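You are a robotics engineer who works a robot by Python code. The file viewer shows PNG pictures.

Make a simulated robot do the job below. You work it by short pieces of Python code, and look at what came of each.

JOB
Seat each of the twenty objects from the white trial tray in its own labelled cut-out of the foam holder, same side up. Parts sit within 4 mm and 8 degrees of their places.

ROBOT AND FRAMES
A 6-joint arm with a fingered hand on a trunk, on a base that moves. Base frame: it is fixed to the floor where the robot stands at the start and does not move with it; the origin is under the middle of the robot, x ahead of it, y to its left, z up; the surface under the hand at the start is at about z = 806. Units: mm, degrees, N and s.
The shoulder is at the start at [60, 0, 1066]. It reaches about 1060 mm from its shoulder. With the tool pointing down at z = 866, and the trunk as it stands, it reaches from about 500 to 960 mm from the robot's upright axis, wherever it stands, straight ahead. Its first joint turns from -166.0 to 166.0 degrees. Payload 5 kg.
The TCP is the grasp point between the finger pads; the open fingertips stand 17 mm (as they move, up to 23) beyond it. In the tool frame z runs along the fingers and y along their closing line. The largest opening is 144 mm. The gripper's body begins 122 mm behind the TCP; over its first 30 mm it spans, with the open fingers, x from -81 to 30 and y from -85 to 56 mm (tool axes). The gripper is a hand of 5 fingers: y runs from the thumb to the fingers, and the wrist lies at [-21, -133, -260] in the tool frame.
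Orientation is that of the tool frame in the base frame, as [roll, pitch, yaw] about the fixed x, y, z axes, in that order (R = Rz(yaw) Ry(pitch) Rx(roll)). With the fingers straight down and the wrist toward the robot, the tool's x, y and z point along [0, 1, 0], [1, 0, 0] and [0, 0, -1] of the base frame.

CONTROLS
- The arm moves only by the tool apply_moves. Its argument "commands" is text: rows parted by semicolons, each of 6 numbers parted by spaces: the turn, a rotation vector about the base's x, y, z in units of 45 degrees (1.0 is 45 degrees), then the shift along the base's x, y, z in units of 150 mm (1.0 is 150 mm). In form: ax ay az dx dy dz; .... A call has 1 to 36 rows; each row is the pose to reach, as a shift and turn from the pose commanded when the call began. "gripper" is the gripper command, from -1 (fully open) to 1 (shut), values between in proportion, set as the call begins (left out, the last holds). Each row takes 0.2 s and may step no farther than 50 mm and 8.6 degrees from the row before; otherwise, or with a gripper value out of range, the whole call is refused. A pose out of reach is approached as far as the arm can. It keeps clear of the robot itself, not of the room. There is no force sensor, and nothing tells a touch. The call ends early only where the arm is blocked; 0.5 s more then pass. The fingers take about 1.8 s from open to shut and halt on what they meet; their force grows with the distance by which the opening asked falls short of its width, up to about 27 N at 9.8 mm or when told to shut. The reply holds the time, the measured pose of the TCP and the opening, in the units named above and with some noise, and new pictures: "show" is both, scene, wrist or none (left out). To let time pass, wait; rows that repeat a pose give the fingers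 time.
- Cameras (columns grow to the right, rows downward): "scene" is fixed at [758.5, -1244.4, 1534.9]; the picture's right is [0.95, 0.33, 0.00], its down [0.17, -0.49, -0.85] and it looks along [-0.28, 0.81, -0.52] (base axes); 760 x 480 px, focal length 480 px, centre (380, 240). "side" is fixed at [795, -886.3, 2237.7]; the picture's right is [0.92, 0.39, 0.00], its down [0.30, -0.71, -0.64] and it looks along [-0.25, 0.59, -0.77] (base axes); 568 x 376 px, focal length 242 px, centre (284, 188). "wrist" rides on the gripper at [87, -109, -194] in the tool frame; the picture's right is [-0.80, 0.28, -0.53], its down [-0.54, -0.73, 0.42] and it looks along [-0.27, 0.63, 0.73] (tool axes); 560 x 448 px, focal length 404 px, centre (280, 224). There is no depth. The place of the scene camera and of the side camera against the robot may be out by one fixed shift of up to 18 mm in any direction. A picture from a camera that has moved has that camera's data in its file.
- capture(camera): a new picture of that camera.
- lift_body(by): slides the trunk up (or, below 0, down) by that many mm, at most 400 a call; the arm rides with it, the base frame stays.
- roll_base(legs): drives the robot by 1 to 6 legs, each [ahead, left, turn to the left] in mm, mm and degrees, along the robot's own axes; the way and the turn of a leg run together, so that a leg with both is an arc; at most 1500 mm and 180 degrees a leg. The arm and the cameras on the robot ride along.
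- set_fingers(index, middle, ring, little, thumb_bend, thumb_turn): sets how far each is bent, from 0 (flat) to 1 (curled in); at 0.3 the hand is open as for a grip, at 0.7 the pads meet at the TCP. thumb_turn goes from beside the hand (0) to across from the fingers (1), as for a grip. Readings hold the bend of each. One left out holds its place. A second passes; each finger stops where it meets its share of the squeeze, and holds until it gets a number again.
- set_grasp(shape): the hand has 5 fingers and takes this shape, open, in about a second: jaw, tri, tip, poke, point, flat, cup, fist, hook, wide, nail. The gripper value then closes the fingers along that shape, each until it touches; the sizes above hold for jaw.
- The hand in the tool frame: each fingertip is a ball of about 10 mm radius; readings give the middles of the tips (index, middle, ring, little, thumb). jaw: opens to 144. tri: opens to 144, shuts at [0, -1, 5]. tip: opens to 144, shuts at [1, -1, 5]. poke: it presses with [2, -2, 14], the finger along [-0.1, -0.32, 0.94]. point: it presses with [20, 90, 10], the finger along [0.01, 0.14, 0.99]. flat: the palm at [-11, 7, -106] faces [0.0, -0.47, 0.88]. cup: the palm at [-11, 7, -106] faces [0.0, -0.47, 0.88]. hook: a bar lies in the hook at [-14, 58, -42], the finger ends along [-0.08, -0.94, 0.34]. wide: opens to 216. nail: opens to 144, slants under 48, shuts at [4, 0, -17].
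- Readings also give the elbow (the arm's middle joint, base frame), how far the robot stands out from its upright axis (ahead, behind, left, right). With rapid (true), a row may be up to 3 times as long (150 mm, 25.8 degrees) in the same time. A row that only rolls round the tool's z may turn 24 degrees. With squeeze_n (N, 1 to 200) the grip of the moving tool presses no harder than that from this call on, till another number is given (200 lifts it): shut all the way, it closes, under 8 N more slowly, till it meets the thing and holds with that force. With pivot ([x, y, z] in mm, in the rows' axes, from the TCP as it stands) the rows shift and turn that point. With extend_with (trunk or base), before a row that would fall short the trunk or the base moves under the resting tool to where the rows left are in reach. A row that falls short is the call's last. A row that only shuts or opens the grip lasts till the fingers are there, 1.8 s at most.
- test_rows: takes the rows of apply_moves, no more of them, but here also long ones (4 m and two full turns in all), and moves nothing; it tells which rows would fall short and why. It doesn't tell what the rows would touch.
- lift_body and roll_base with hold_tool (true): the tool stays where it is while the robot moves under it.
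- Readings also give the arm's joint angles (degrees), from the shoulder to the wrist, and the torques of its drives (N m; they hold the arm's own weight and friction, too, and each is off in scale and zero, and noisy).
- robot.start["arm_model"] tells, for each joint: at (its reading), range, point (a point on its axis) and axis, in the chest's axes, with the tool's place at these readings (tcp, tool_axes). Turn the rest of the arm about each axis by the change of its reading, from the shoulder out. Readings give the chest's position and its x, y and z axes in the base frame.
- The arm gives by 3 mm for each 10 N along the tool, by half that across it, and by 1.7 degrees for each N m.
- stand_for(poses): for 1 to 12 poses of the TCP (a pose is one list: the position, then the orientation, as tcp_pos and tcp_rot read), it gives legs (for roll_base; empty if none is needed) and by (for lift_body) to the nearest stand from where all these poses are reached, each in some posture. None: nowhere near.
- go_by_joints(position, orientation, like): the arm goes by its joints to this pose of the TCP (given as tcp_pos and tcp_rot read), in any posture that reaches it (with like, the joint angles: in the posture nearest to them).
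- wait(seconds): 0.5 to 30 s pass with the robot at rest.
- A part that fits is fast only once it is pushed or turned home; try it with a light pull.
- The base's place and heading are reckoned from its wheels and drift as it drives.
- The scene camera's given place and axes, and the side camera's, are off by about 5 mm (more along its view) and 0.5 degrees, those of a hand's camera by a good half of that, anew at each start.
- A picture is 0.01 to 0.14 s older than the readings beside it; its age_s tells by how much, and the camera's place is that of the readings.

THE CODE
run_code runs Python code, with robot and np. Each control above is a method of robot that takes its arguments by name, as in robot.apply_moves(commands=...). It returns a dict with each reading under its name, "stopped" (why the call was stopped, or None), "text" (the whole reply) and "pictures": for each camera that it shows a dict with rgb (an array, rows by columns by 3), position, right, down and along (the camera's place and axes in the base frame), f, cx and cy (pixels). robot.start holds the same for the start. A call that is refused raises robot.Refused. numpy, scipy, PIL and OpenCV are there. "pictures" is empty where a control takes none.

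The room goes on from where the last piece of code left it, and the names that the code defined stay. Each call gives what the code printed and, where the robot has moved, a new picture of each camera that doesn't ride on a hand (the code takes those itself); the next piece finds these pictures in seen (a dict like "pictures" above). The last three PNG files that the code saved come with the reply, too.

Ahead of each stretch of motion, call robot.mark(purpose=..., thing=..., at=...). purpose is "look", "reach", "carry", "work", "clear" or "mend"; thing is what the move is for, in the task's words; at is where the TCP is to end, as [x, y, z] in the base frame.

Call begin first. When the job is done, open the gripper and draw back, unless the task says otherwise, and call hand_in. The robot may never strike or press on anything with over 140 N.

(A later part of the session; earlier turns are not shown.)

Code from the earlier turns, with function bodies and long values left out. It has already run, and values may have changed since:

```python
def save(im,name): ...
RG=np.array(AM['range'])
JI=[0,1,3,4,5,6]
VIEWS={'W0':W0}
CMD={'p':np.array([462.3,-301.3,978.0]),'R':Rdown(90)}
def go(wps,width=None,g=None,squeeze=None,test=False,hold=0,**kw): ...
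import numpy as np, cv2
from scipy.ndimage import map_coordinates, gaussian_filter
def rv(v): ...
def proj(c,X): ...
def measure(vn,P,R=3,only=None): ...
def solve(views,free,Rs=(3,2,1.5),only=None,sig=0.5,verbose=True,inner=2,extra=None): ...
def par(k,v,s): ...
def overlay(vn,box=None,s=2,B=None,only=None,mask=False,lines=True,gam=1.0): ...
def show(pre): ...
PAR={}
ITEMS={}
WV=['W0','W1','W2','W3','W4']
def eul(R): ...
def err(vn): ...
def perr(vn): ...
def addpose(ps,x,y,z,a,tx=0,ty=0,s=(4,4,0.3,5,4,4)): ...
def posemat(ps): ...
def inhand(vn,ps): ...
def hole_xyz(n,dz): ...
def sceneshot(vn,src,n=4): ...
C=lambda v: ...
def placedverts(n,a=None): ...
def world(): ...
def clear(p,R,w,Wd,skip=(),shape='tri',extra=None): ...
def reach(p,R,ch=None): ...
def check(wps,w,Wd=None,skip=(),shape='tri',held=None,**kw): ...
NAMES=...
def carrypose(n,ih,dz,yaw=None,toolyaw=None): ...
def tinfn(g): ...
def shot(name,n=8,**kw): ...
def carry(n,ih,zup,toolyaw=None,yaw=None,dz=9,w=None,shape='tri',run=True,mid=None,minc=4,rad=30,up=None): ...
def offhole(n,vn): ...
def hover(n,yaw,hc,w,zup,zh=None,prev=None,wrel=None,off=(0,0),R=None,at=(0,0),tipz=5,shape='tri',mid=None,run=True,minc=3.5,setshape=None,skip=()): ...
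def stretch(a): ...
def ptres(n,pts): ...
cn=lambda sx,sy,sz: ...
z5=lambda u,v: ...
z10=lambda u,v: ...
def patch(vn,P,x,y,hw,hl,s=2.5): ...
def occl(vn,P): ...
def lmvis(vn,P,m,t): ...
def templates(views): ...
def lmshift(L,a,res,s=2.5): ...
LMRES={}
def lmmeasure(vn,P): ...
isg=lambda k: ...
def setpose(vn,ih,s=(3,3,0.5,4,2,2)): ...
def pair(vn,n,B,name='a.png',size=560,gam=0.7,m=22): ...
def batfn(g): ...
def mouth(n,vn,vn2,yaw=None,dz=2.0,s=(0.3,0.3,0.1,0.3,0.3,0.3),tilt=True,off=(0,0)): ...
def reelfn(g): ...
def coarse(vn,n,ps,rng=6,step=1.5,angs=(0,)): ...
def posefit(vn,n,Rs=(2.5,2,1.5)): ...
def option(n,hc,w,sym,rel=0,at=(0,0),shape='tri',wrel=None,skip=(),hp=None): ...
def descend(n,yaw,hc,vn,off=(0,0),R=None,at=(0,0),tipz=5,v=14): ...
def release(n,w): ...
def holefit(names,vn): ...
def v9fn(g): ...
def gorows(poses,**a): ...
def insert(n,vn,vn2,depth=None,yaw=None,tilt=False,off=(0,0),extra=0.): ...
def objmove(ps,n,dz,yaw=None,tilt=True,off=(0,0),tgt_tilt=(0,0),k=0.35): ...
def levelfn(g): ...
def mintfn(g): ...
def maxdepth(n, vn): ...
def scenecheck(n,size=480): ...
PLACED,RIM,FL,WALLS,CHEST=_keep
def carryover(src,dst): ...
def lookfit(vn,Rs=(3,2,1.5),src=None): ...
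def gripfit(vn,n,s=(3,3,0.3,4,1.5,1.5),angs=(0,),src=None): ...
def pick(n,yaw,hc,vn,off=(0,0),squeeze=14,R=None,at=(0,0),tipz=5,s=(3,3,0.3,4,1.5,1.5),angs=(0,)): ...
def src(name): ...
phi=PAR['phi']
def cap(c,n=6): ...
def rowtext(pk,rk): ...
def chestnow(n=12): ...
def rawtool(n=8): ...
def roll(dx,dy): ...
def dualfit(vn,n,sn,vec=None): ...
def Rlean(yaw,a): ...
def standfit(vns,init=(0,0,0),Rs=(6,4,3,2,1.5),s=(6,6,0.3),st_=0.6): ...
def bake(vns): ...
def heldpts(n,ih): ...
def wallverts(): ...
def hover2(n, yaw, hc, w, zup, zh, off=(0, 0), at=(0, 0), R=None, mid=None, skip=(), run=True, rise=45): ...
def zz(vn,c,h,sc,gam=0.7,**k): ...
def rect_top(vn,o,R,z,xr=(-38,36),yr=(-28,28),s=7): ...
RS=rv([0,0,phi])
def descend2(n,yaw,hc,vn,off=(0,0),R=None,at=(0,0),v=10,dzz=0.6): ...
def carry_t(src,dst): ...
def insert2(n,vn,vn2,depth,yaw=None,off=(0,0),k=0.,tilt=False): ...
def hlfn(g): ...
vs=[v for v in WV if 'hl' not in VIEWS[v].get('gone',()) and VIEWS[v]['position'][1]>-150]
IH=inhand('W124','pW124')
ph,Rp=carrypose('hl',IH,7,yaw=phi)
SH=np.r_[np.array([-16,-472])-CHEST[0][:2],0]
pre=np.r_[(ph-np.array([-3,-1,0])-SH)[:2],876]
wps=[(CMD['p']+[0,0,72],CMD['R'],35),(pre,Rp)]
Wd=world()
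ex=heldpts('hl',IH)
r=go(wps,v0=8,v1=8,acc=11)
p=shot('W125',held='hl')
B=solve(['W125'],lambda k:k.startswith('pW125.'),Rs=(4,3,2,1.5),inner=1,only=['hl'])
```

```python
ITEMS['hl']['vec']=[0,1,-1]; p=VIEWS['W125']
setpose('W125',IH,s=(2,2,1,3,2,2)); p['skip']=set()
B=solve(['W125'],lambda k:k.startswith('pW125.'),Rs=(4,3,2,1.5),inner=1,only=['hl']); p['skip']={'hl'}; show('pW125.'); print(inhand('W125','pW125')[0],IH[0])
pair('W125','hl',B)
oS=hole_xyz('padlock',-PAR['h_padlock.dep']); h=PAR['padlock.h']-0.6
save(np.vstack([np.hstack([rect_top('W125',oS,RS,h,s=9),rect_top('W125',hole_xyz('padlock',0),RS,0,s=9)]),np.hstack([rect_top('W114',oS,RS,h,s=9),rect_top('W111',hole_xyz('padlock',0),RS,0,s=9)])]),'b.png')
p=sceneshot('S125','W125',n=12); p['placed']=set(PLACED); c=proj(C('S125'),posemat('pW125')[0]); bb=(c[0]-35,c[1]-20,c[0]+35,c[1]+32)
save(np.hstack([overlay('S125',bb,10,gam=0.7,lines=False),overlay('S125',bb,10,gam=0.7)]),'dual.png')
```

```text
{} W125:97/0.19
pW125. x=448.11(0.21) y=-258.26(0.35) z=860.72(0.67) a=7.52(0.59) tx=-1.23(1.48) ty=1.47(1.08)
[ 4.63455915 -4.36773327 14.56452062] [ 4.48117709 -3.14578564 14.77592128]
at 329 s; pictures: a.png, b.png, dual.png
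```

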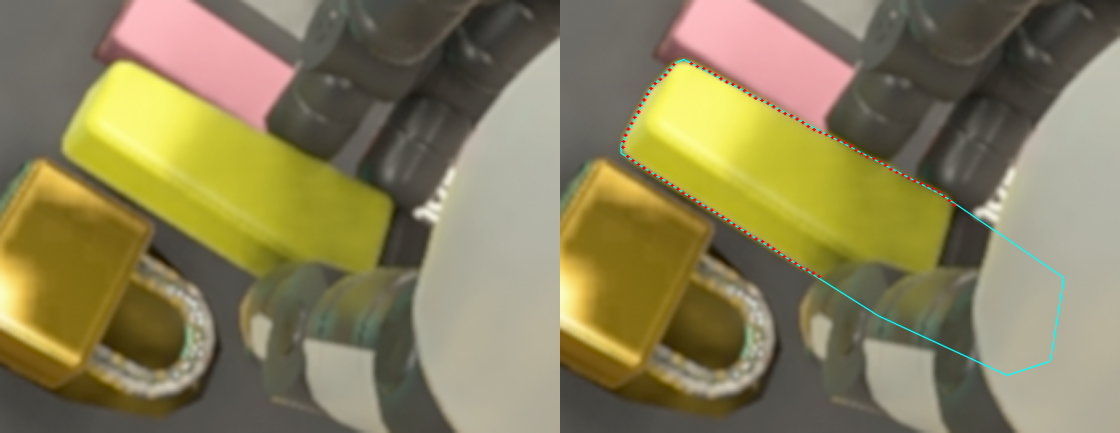

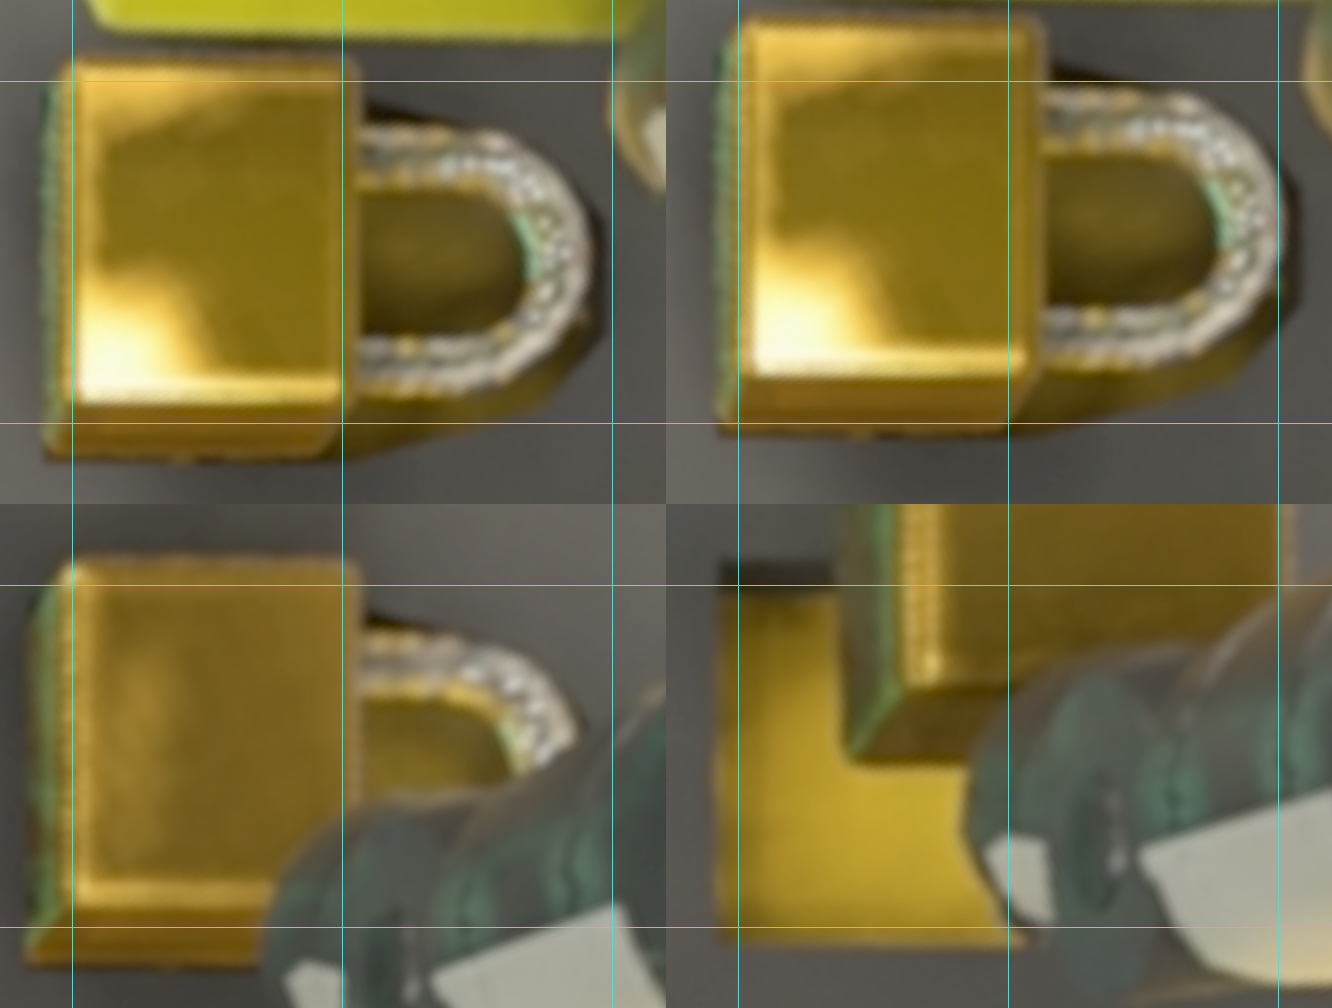

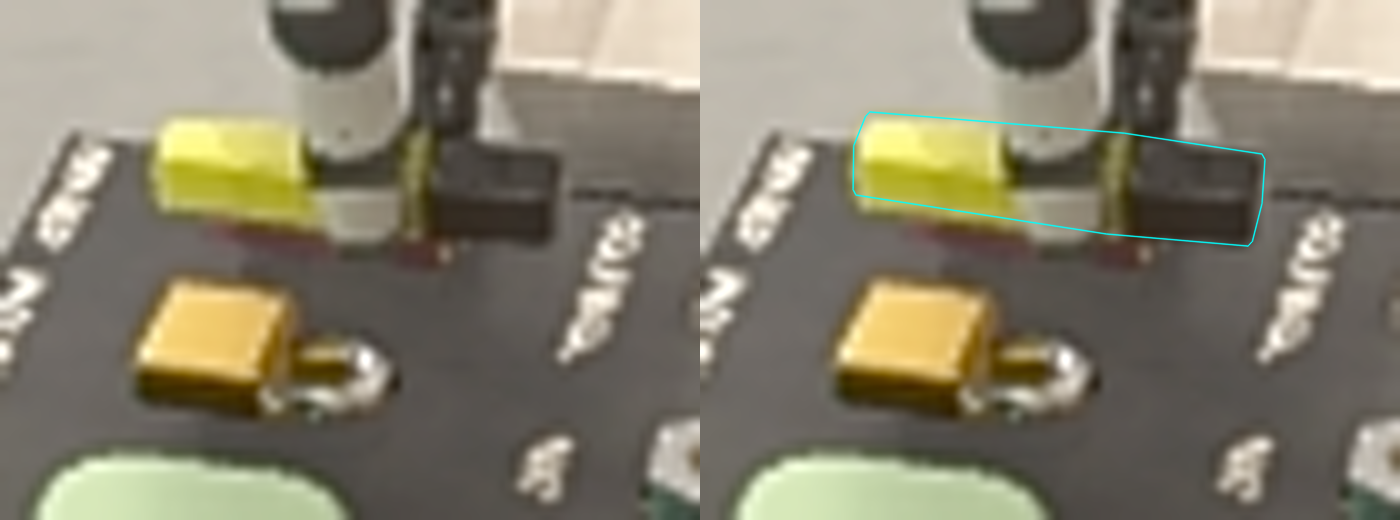

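```python
IH=inhand('W125','pW125')
r=roll(2,-268); print(CMD['p'],CHEST[0],r['fingertips'])
p=shot('W126',held='hl'); setpose('W126',IH); p['posed']=[('hl','pW126')]; p['skip']={'hl'}
save(overlay('W126',(0,0,560,448),1.8,gam=0.9),'a.png')
```

```text
t 331.3 pos [459.6, -523.0, 875.3] rot [177.3, -0.3, -174.4] w 17.5 q [23.5, 12.7, 0.0, 109.0, 4.0, 98.5, -161.5] stop None
[-12.2, -472.0, 0.2] [-11.3, -473.1, 974.4]
chest [   0.7 -268.6   -1.4] 0.006 tcp [   0.66 -266.78    0.99] by chest [   0.71 -268.55   -1.4 ] [-0.04  0.01  0.05]
[ 459.27862829 -520.85625687  876.        ] [ -13.64513176 -472.90031925  975.5       ] [[12.9, 18.3, 6.4], [-11.5, 20.2, 6.2], [-34.9, -6.8, -92.9], [-53.0, -7.9, -100.6], [-0.5, -23.4, 4.6]]
at 331 s; pictures: scene, side, a.png
```

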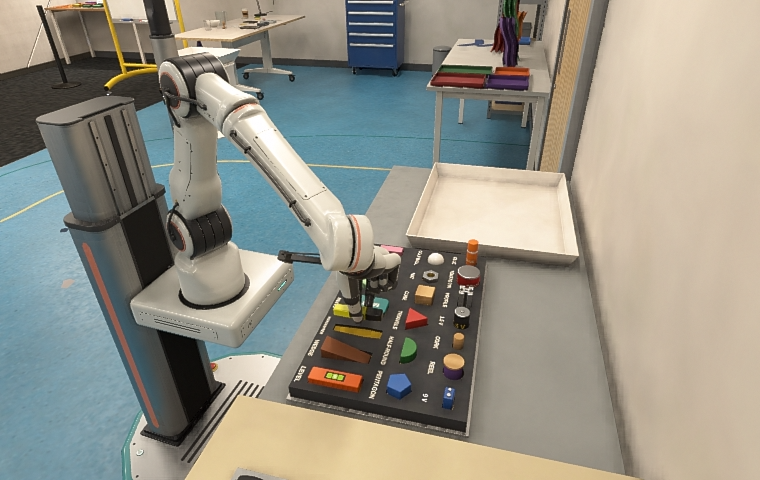

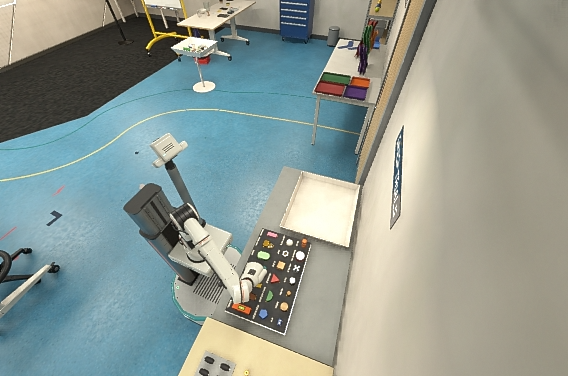

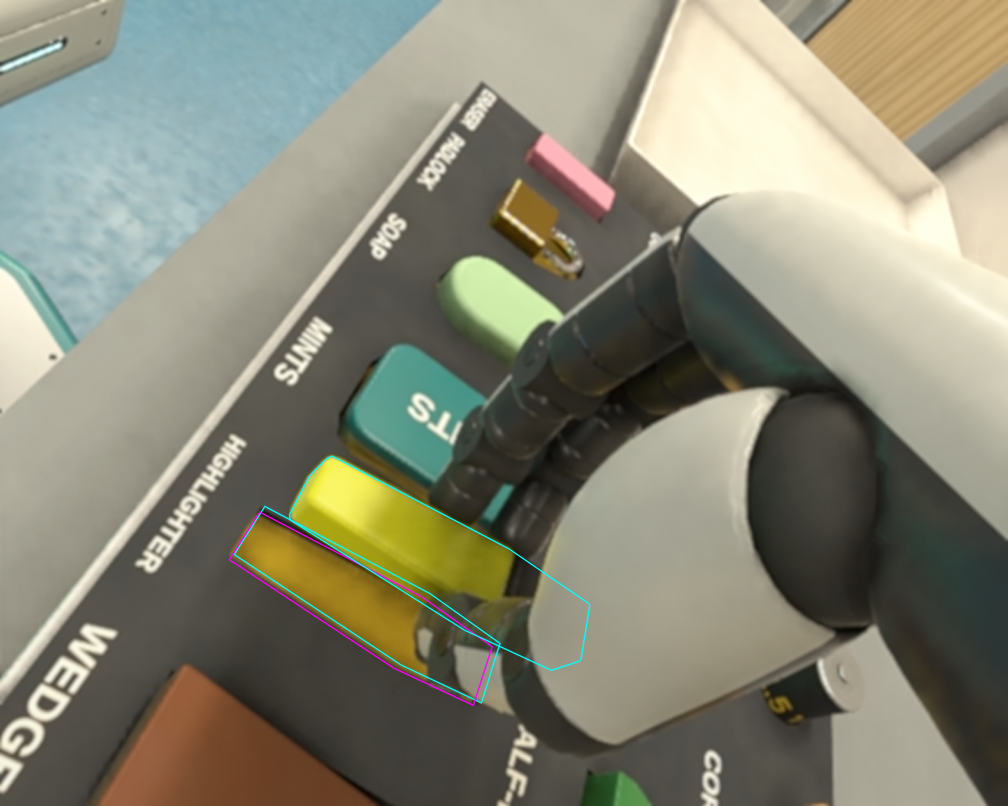

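```python
B=standfit('W126',(-1,0,0),Rs=(4,3,2,1.5,1.5),st_=0.4); print(LMRES['W126']); bake('W126')
setpose('W126',IH,s=(1.5,1.5,1.2,2,1.5,2)); VIEWS['W126']['skip']=set()
B2=solve(['W126'],lambda k:k.startswith('pW126.'),Rs=(3,2,1.5),inner=1,only=['hl']); VIEWS['W126']['skip']={'hl'}; show('pW126.'); print(inhand('W126','pW126')[0],offhole('hl','W126')); perr('W126')
pair('W126','hl',B+B2); ITEMS['hl'].pop('vec'); 
p=sceneshot('S126','W126',n=16); p['placed']=set(PLACED); p['held']='hl'
for i in range(3): par('S126:t%d'%i,0,0.01); par('S126:r%d'%i,0,0.1)
solve(['S126'],lambda k:k.startswith('S126:'),Rs=(1.5,1.2),inner=1,only=['h_hl'],verbose=False); ITEMS['hl']['vec']=[0,1,-1]
c=proj(C('S126'),posemat('pW126')[0]); bb=(int(c[0])-35,int(c[1])-20,int(c[0])+35,int(c[1])+32); print(bb)
save(np.hstack([overlay('S126',bb,10,gam=0.7,lines=False),overlay('S126',bb,10,gam=0.7)]),'dual.png')
```

```text
{'W126': (8, 0.14)} W126:74/0.24
stx. x=0.74(0.65) y=2.19(0.42) a=0.16(0.06)
{'W126:t0': 0.0, 'W126:r0': -0.05, 'W126:t1': 0.01, 'W126:r1': 0.09, 'W126:t2': -0.48, 'W126:r2': 0.01}
[('T12', np.float64(0.25), np.float64(-0.28)), ('T13', np.float64(0.16), np.float64(-0.18)), ('T18', np.float64(0.03), np.float64(0.01)), ('T22', np.float64(0.05), np.float64(0.04)), ('T27', np.float64(-0.21), np.float64(0.09)), ('T28', np.float64(-0.16), np.float64(0.05)), ('T32', np.float64(0.05), np.float64(-0.11)), ('T33', np.float64(0.07), np.float64(-0.07))]
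drift [-4.85  1.04  0.  ] 0.485 chest [ -12.2 -472.1  975.5]
{} W126:95/0.22
pW126. x=451.88(0.22) y=-523.97(0.39) z=860.71(0.70) a=8.51(0.57) tx=-1.95(1.26) ty=2.83(1.00)
[ 5.07709203 -4.2167944  14.48896096] [ 2.32749023  0.4318854  45.09462709]
W126 err [-4.28 -1.12 -0.65] [-0.01  0.45  0.24]
(322, 294, 392, 346)
at 331 s; pictures: a.png, dual.png
```

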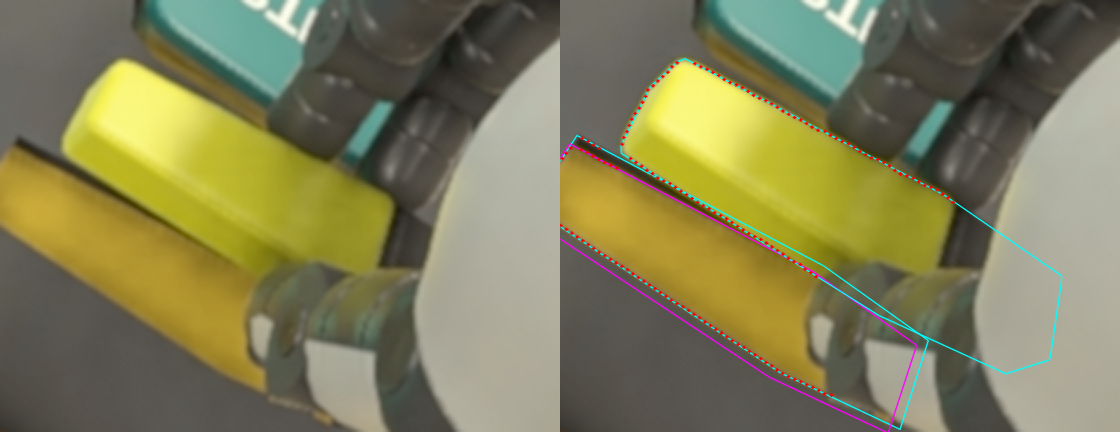

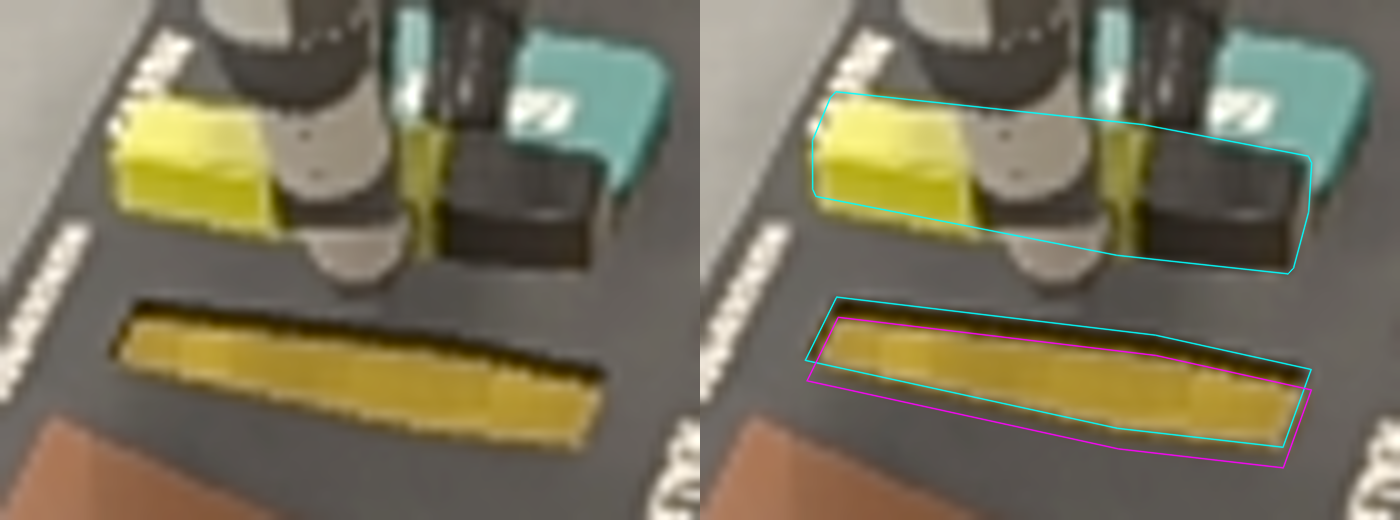

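```python
if '_measure0' not in globals(): _measure0=measure
def measure(vn,P,R=3,only=None):
    if VIEWS[vn].get('cam','w')!='w' and 'vec' in ITEMS['hl']:
        v=ITEMS['hl'].pop('vec')
        try: out=_measure0(vn,P,R,only)
        finally: ITEMS['hl']['vec']=v
        for b in out:
            if b['n']=='hl' and 'xmask' in VIEWS[vn]:
                k=np.ones(len(b['q']),bool)
                for (x0,x1,y0,y1) in VIEWS[vn]['xmask']: k&=~((b['q'][:,0]>x0)&(b['q'][:,0]<x1)&(b['q'][:,1]>y0)&(b['q'][:,1]<y1))
                for key in('d','g','q','w'): b[key]=b[key][k]
        return [b for b in out if len(b['q'])]
    return _measure0(vn,P,R,only)
solve.__globals__['measure']=measure
VIEWS['S126']['xmask']=[(322+21,322+41,0,999),(322+41,322+52,0,294+16),(0,322+19,0,294+14)]
setpose('W126',IH,s=(2,2,2,3,2,3))
B=dualfit('W126','hl','S126'); print(inhand('W126','pW126')[0]); pair('W126','hl',B)
```

```text
{'S126:r0': np.float64(0.013), 'S126:r1': np.float64(0.001), 'S126:r2': np.float64(-0.007)}
{} W126:97/0.21 S126:30/0.29
pW126. x=451.97(0.19) y=-523.57(0.33) z=859.97(0.57) a=8.48(0.51) tx=-2.22(1.43) ty=2.67(0.85)
off hole [ 2.41  0.83 44.35]
[ 4.9484401  -3.86487191 15.2477509 ]
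at 331 s; pictures: dual.png, a.png
```

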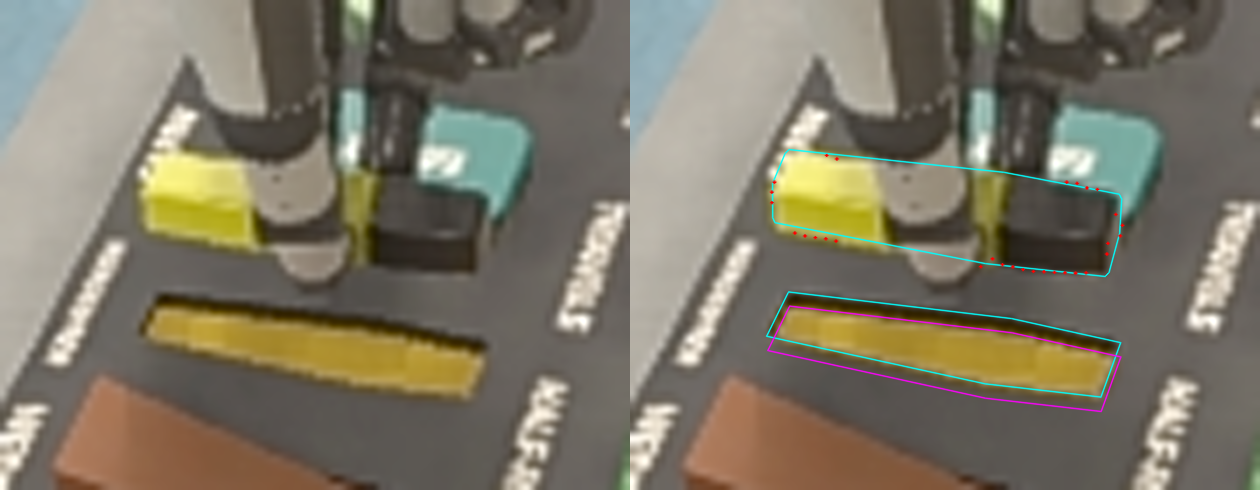

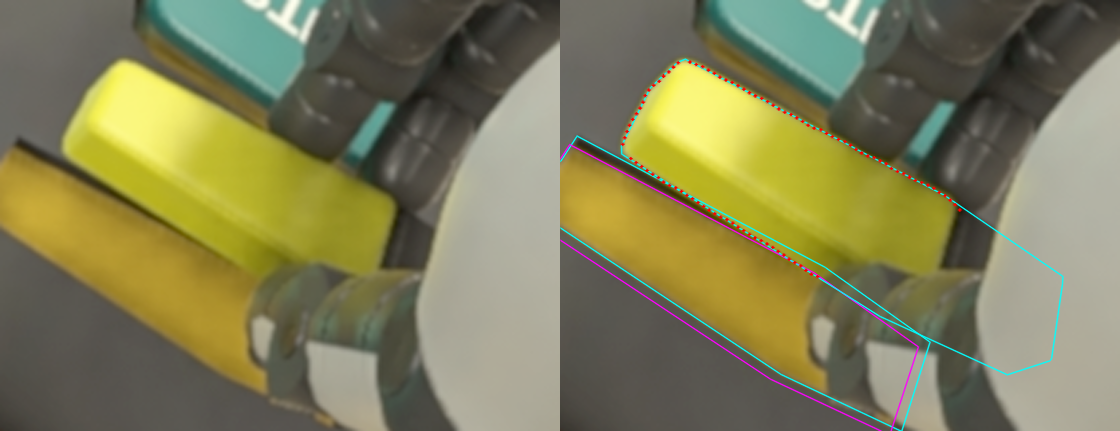

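```python
from scipy.optimize import least_squares
from scipy.ndimage import map_coordinates
def edgepts(vn,ps,segs,R=3.0):
    o,Rm=posemat(ps); c=C(vn); im=gaussian_filter(VIEWS[vn]['rgb'].astype(float),(0.7,0.7,0)); out=[]
    for (A,Bp,vec,n) in segs:
        L=np.linspace(A,Bp,n); uv=proj(c,L@Rm.T+o); t=uv[-1]-uv[0]; t/=np.linalg.norm(t); nn=np.array([t[1],-t[0]]); ch=im@np.array(vec,float)
        d=np.arange(-R,R+.01,0.1); q=uv[:,None,:]+d[None,:,None]*nn-0.5; v=map_coordinates(ch,[q[...,1],q[...,0]],order=3)
        g=np.abs(np.gradient(v,axis=1)); w=np.clip(g-0.6*g.max(1,keepdims=True),0,None); dd=(w*d).sum(1)/w.sum(1)
        out.append((L,uv+dd[:,None]*nn,nn,dd))
    return out
h=PAR['hl.h']; l=PAR['hl.l']; wf=lambda x:(PAR['hl.w']+(PAR['hl.wm']-PAR['hl.w'])*(x+l/2)/(PAR['hl.xm']+l/2))/2
def rect_hl(vn,ps): return rect_top(vn,*posemat(ps),h,xr=(-60,35),yr=(-24,20),s=8)
save(np.vstack([rect_hl('W124','pW124'),rect_hl('W126','pW126'),rect_hl('W122',None) if False else rect_top('W122',np.array([PAR['hl.x'],PAR['hl.y'],PAR['zt']]),rv([0,0,PAR['hl.a']]),h,xr=(-60,35),yr=(-24,20),s=8)]),'a.png')
```

```text
at 331 s; pictures: a.png
```

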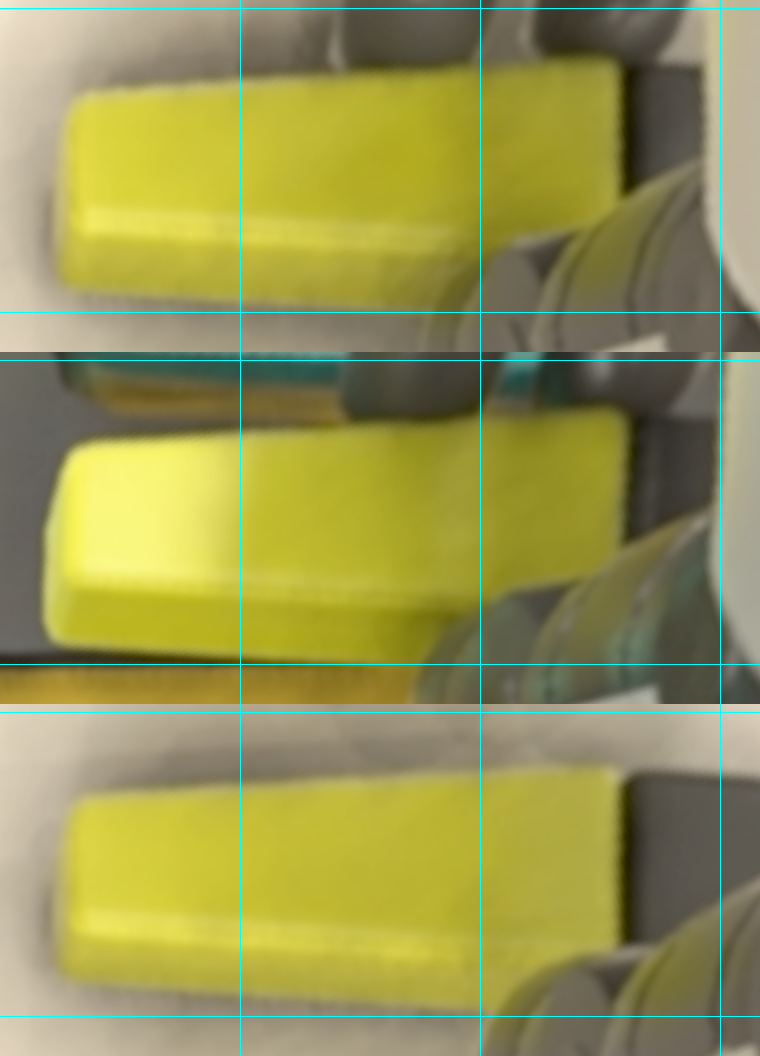

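```python
par('pW126.a',6.2,0.1); par('pW126.tx',0,0.3); par('pW126.ty',-1.2,0.3)
for k in 'xyz': par('pW126.'+k,PAR['pW126.'+k],1.5)
B=dualfit('W126','hl','S126'); print(inhand('W126','pW126')[0])
save(np.vstack([rect_hl('W124','pW124'),rect_hl('W126','pW126')]),'b.png'); pair('W126','hl',B)
```

```text
{'S126:r0': np.float64(0.013), 'S126:r1': np.float64(0.001), 'S126:r2': np.float64(-0.007)}
{} W126:98/0.27 S126:31/0.40
pW126. x=452.35(0.10) y=-523.40(0.31) z=859.98(0.51) a=6.19(0.09) tx=-0.12(0.30) ty=-1.00(0.22)
off hole [ 2.79  1.01 44.37]
[ 4.55204316 -3.73026921 15.23744828]
at 331 s; pictures: dual.png, b.png, a.png
```

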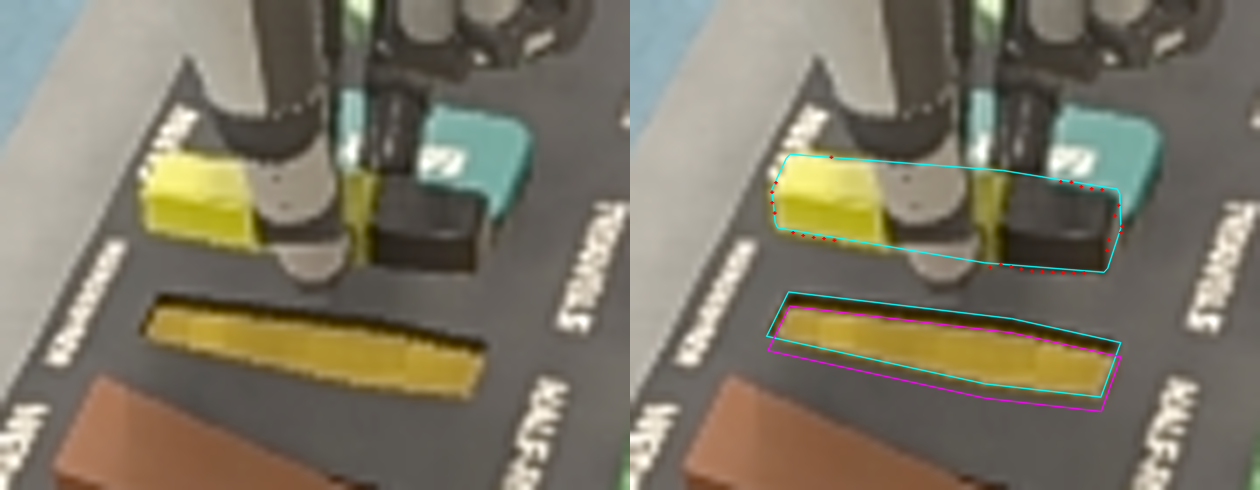

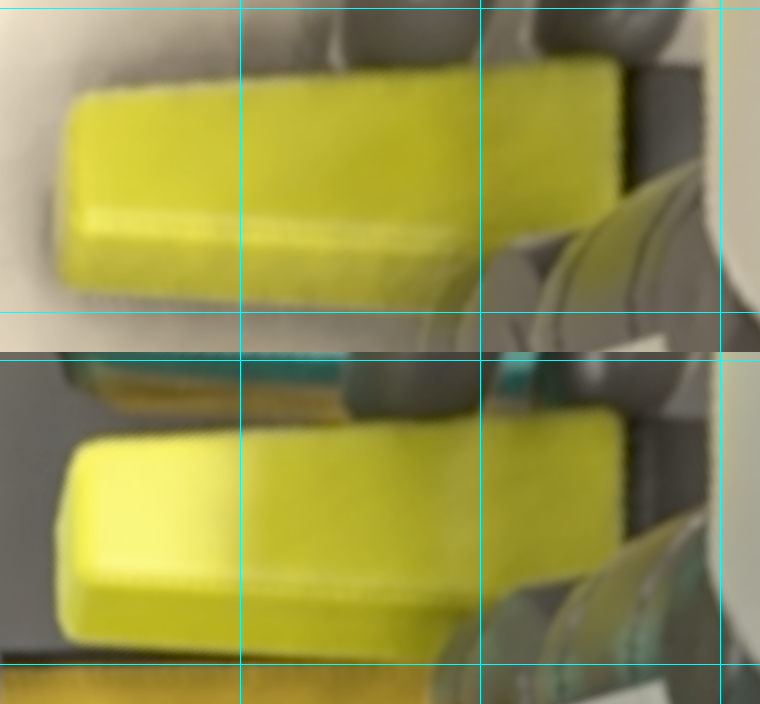

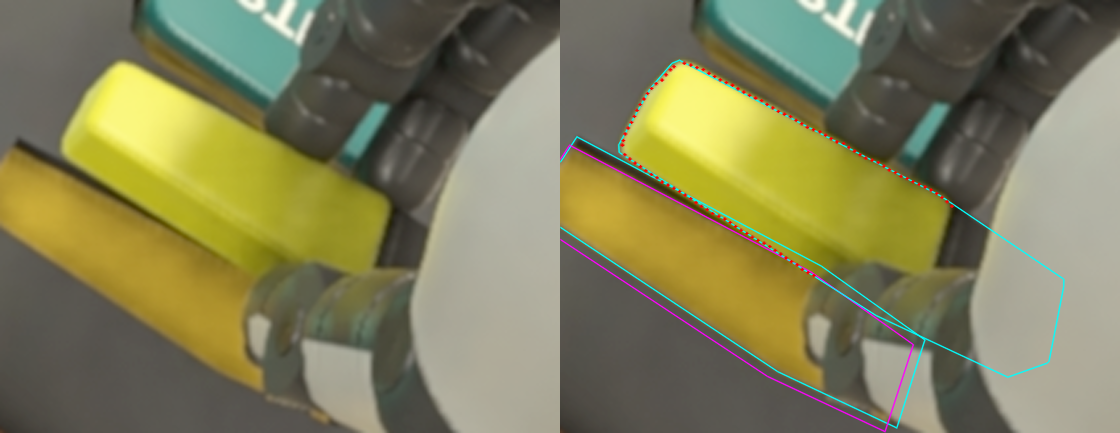

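```python
IH=inhand('W126','pW126'); templates(['W126'])
a=objmove('pW126','hl',16,phi,True,k=0.1); b=objmove('pW126','hl',4.0,phi,True,k=0.1); print(b[0],eul(b[1]),reach(*b)[:2],[clear(b[0]+err('W126')[0]-[0,0,4],b[1],w,world(),('hl',)) for w in(22,34,38)])
r=go([(a[0],a[1],6),b],v=16,v0=8,v1=4,acc=6); print(r['fingertips'])
p=shot('W127',held='hl'); carry_t('W126','W127'); setpose('W127',IH); p['posed']=[('hl','pW127')]; p['skip']={'hl'}
B=solve(['W127'],lambda k:k.startswith('W127:'),Rs=(3,2,1.5),inner=1); perr('W127')
setpose('W127',IH,s=(0.5,0.5,0.3,0.3,0.3,0.3)); print(offhole('hl','W127'),maxdepth('hl','W127')); show('pW127.')
pair('W127','hl',B)
p=sceneshot('S127','W127',n=16); p['placed']=set(PLACED); p['held']='hl'; carry_t('S126','S127')
c=proj(C('S127'),posemat('pW127')[0]); bb=(int(c[0])-35,int(c[1])-25,int(c[0])+35,int(c[1])+22)
save(np.hstack([overlay('S127',bb,10,gam=0.7,lines=False),overlay('S127',bb,10,gam=0.7)]),'dual.png')
```

```text
[ 458.23220014 -520.20013118  835.42585852] [ 177.16   -0.81 -176.02] (np.True_, array([  23.31554191,   15.93535777,    0.        ,  111.26077472,
          7.93376751,   92.11467267, -160.13171736])) [(9.2, 'mints', 'fing'), (6.3, 'mints', 'fing'), (4.8, 'mints', 'fing')]
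t 332.4 pos [456.8, -526.1, 834.0] rot [176.9, -1.1, -176.2] w 18.3 q [24.0, 15.9, 0.0, 111.4, 7.5, 92.7, -160.7] stop None
[[12.9, 18.3, 6.4], [-11.5, 20.2, 6.2], [-34.9, -6.8, -92.9], [-53.0, -7.9, -100.6], [0.0, -22.6, 4.9]]
{'W127': (9, 0.11)} W127:49/0.66
W127 err [-3.92 -1.13 -0.26] [0.28 0.44 0.36]
[ 0.10627248 -0.17899244  4.23436714] -0.5149232928781202
pW127. x=449.66(0.00) y=-524.58(0.00) z=819.85(0.00) a=4.40(0.00) tx=0.28(0.00) ty=-0.01(0.00)
at 332 s; pictures: scene, side, a.png, dual.png
```

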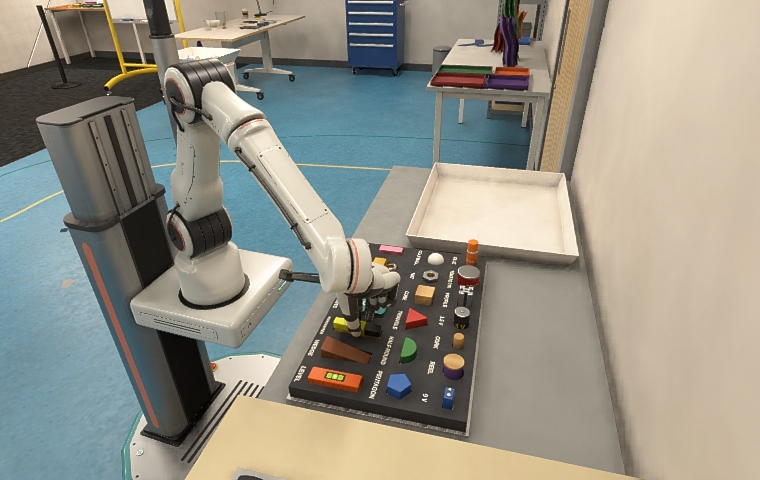

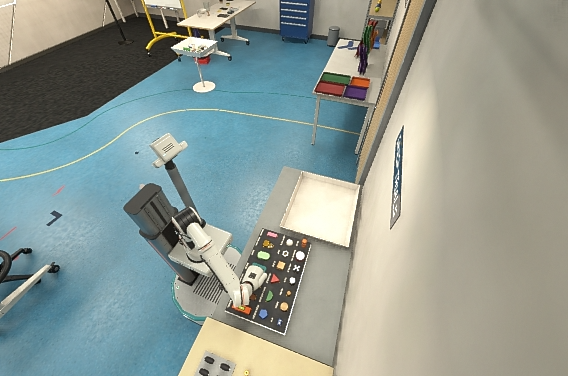

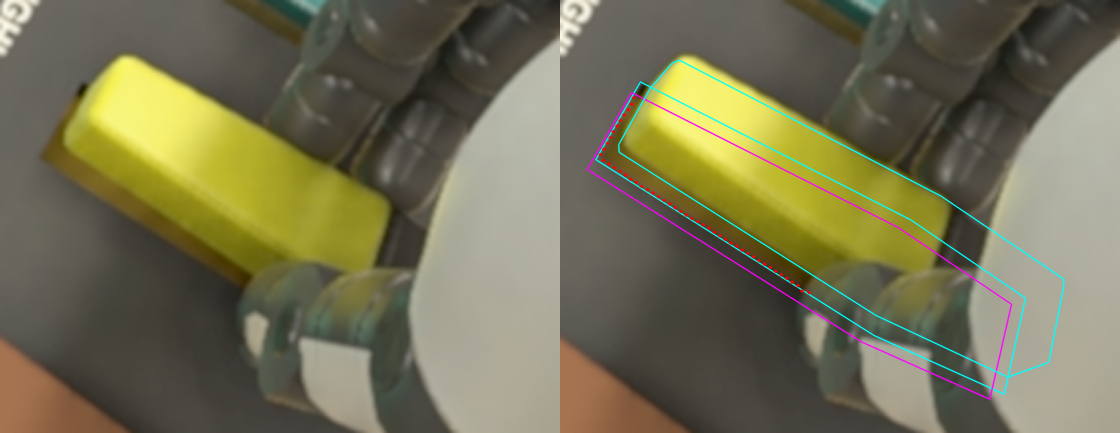

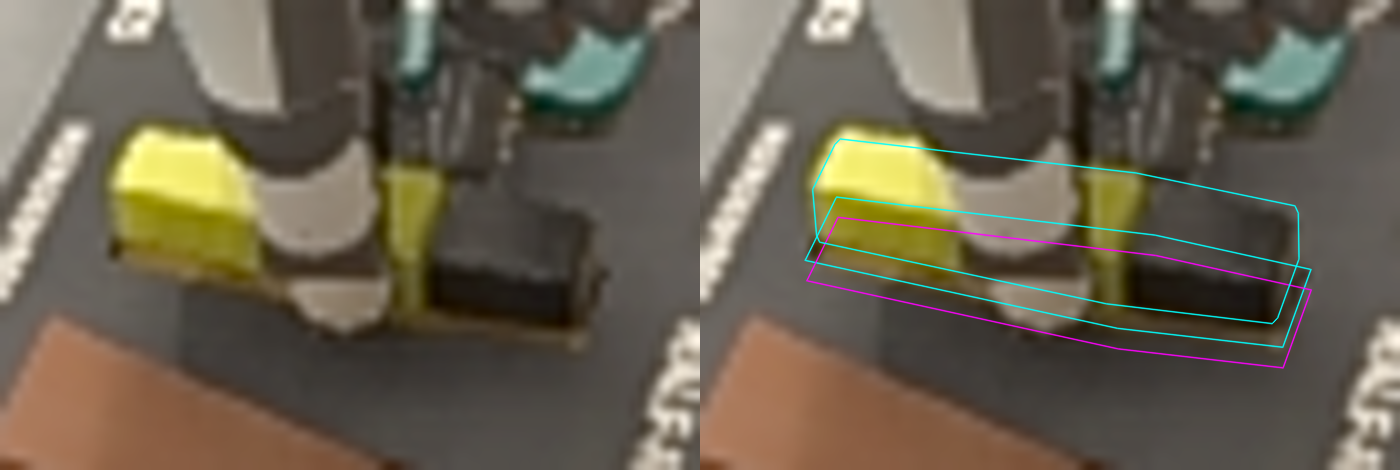

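```python
VIEWS['S127']['xmask']=[(bb[0]+22,bb[0]+39,0,999),(bb[0]+39,bb[0]+52,0,bb[1]+21)]
setpose('W127',IH,s=(1,1,0.4,1.5,0.4,0.5))
B=dualfit('W127','hl','S127'); print(inhand('W127','pW127')[0],IH[0],maxdepth('hl','W127'))
save(np.vstack([rect_hl('W126','pW126'),rect_hl('W127','pW127')]),'b.png'); pair('W127','hl',B)
```

```text
{'S127:r0': np.float64(0.0), 'S127:r1': np.float64(0.0), 'S127:r2': np.float64(0.0)}
{} W127:96/0.33 S127:34/0.30
pW127. x=449.59(0.12) y=-524.60(0.23) z=820.08(0.33) a=2.65(0.33) tx=0.14(0.39) ty=0.57(0.44)
off hole [ 0.04 -0.2   4.47]
[ 4.6252435  -3.73215475 15.00349851] [ 4.55204316 -3.73026921 15.23744828] -0.7499232536798217
at 332 s; pictures: dual.png, b.png, a.png
```

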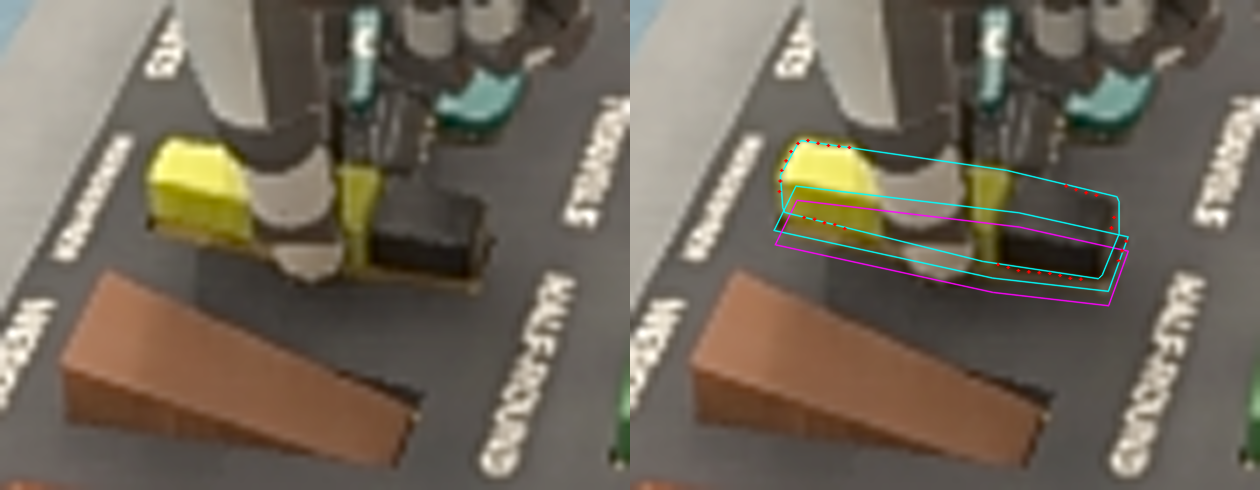

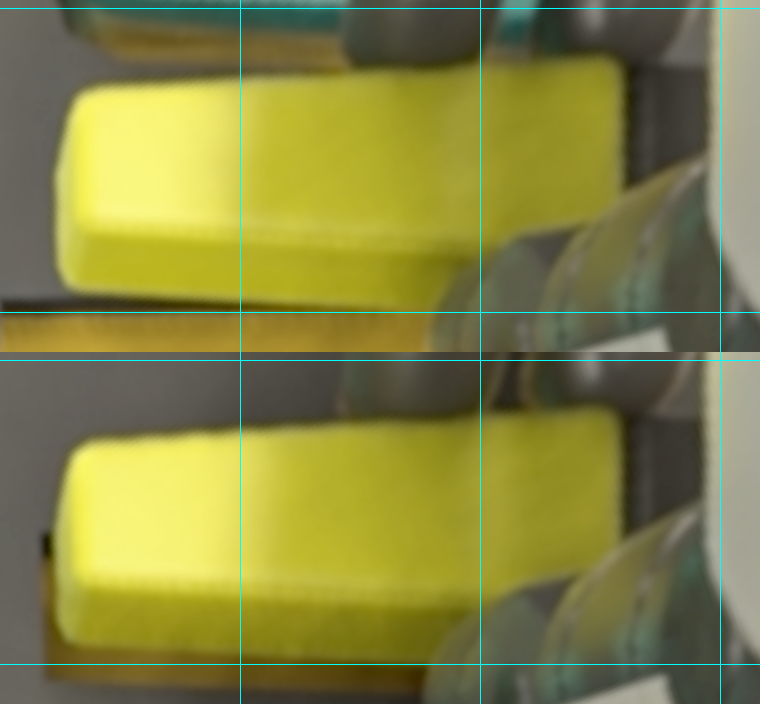

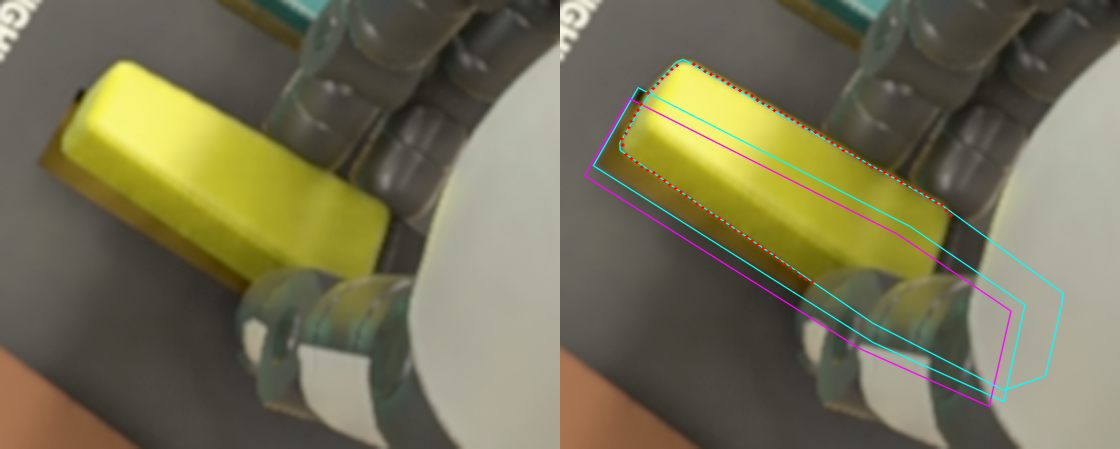

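```python
insert2('hl','W127','W128',0.3,yaw=phi-0.2,off=(0.1,0.1))
p=sceneshot('S128','W128',n=16); p['placed']=set(PLACED); p['held']='hl'; carry_t('S126','S128')
save(np.hstack([overlay('S128',bb,10,gam=0.7,lines=False),overlay('S128',bb,10,gam=0.7)]),'dual.png')
```

```text
t 333.3 pos [455.6, -525.7, 834.2] rot [177.1, -1.1, -175.0] w 18.4 q [23.7, 16.4, 0.0, 111.0, 6.7, 93.1, -161.5] stop None
[[12.9, 18.3, 6.4], [-11.9, 18.9, 6.0], [-34.9, -6.8, -92.9], [-53.0, -7.9, -100.6], [0.8, -22.8, 3.9]] [-0.9  2.7  0.   2.2 -0.5 -0.8 -0.1]
W128 err [-4.07 -1.69  1.96] [0.12 0.46 0.22]
if unslipped, base at [-0.09 -0.39  1.93]
at 333 s; pictures: scene, side, ins.png, dual.png
```

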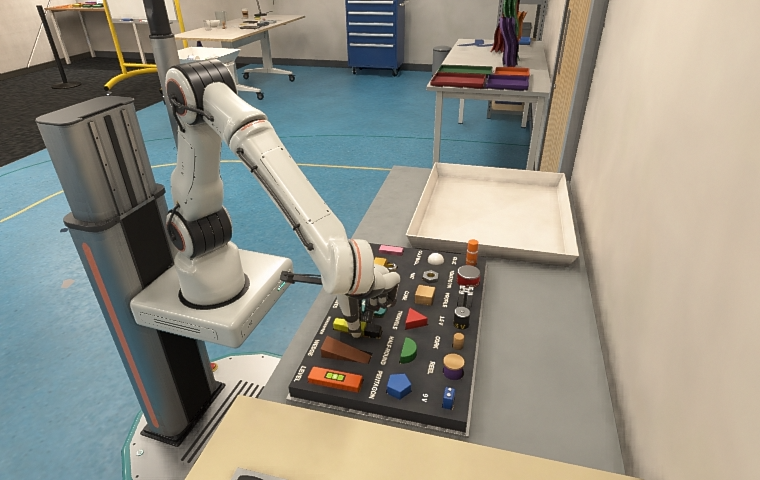

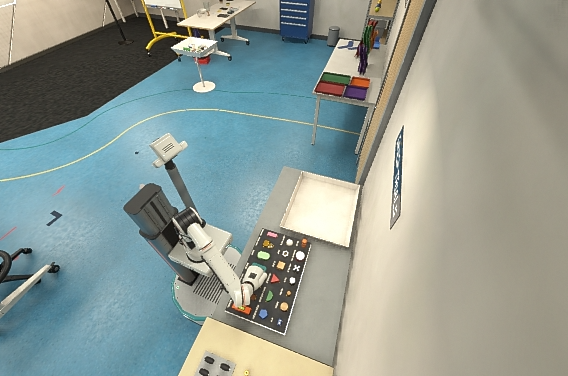

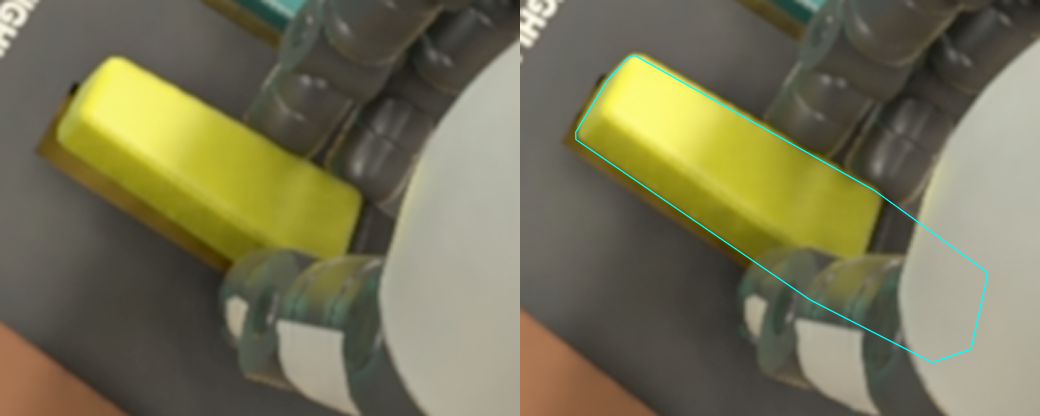

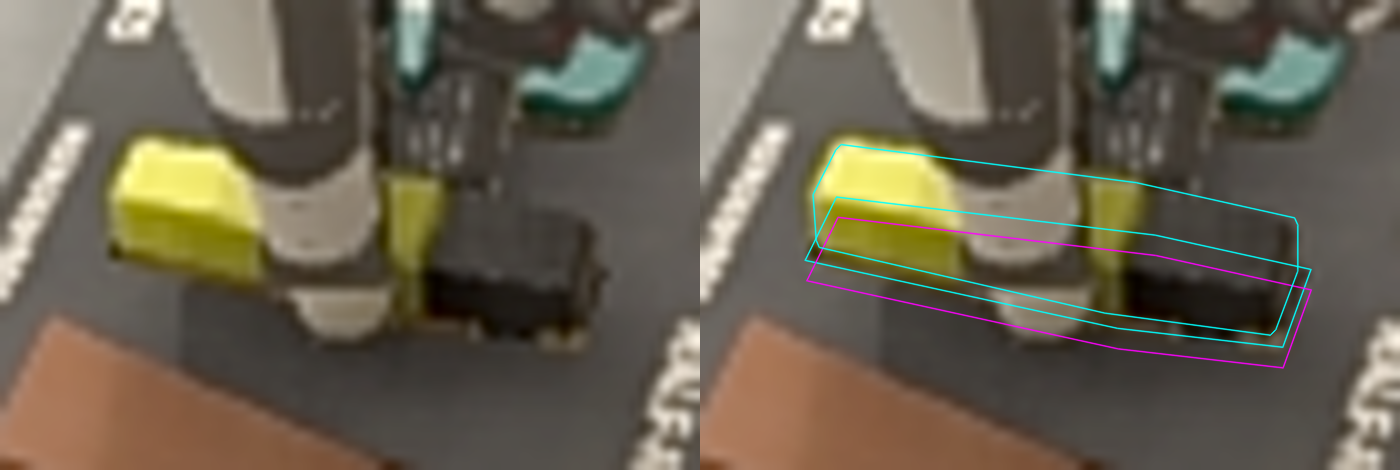

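```python
release('hl',31); scenecheck('hl',640)
```

```text
t 334.8 pos [455.5, -524.5, 833.1] rot [177.1, -1.2, -175.0] w 32.7 q [23.6, 16.3, 0.0, 111.2, 6.9, 93.0, -161.4] stop None
[[12.4, 24.6, 5.9], [-12.2, 25.3, 5.2], [-34.9, -9.9, -80.3], [-52.3, -11.2, -89.9], [1.2, -27.0, 4.1]] [0.61, 0.61, 0.96, 0.98, 0.6, 1.0]
at 335 s; pictures: scene, side, rel.png, sc.png
```

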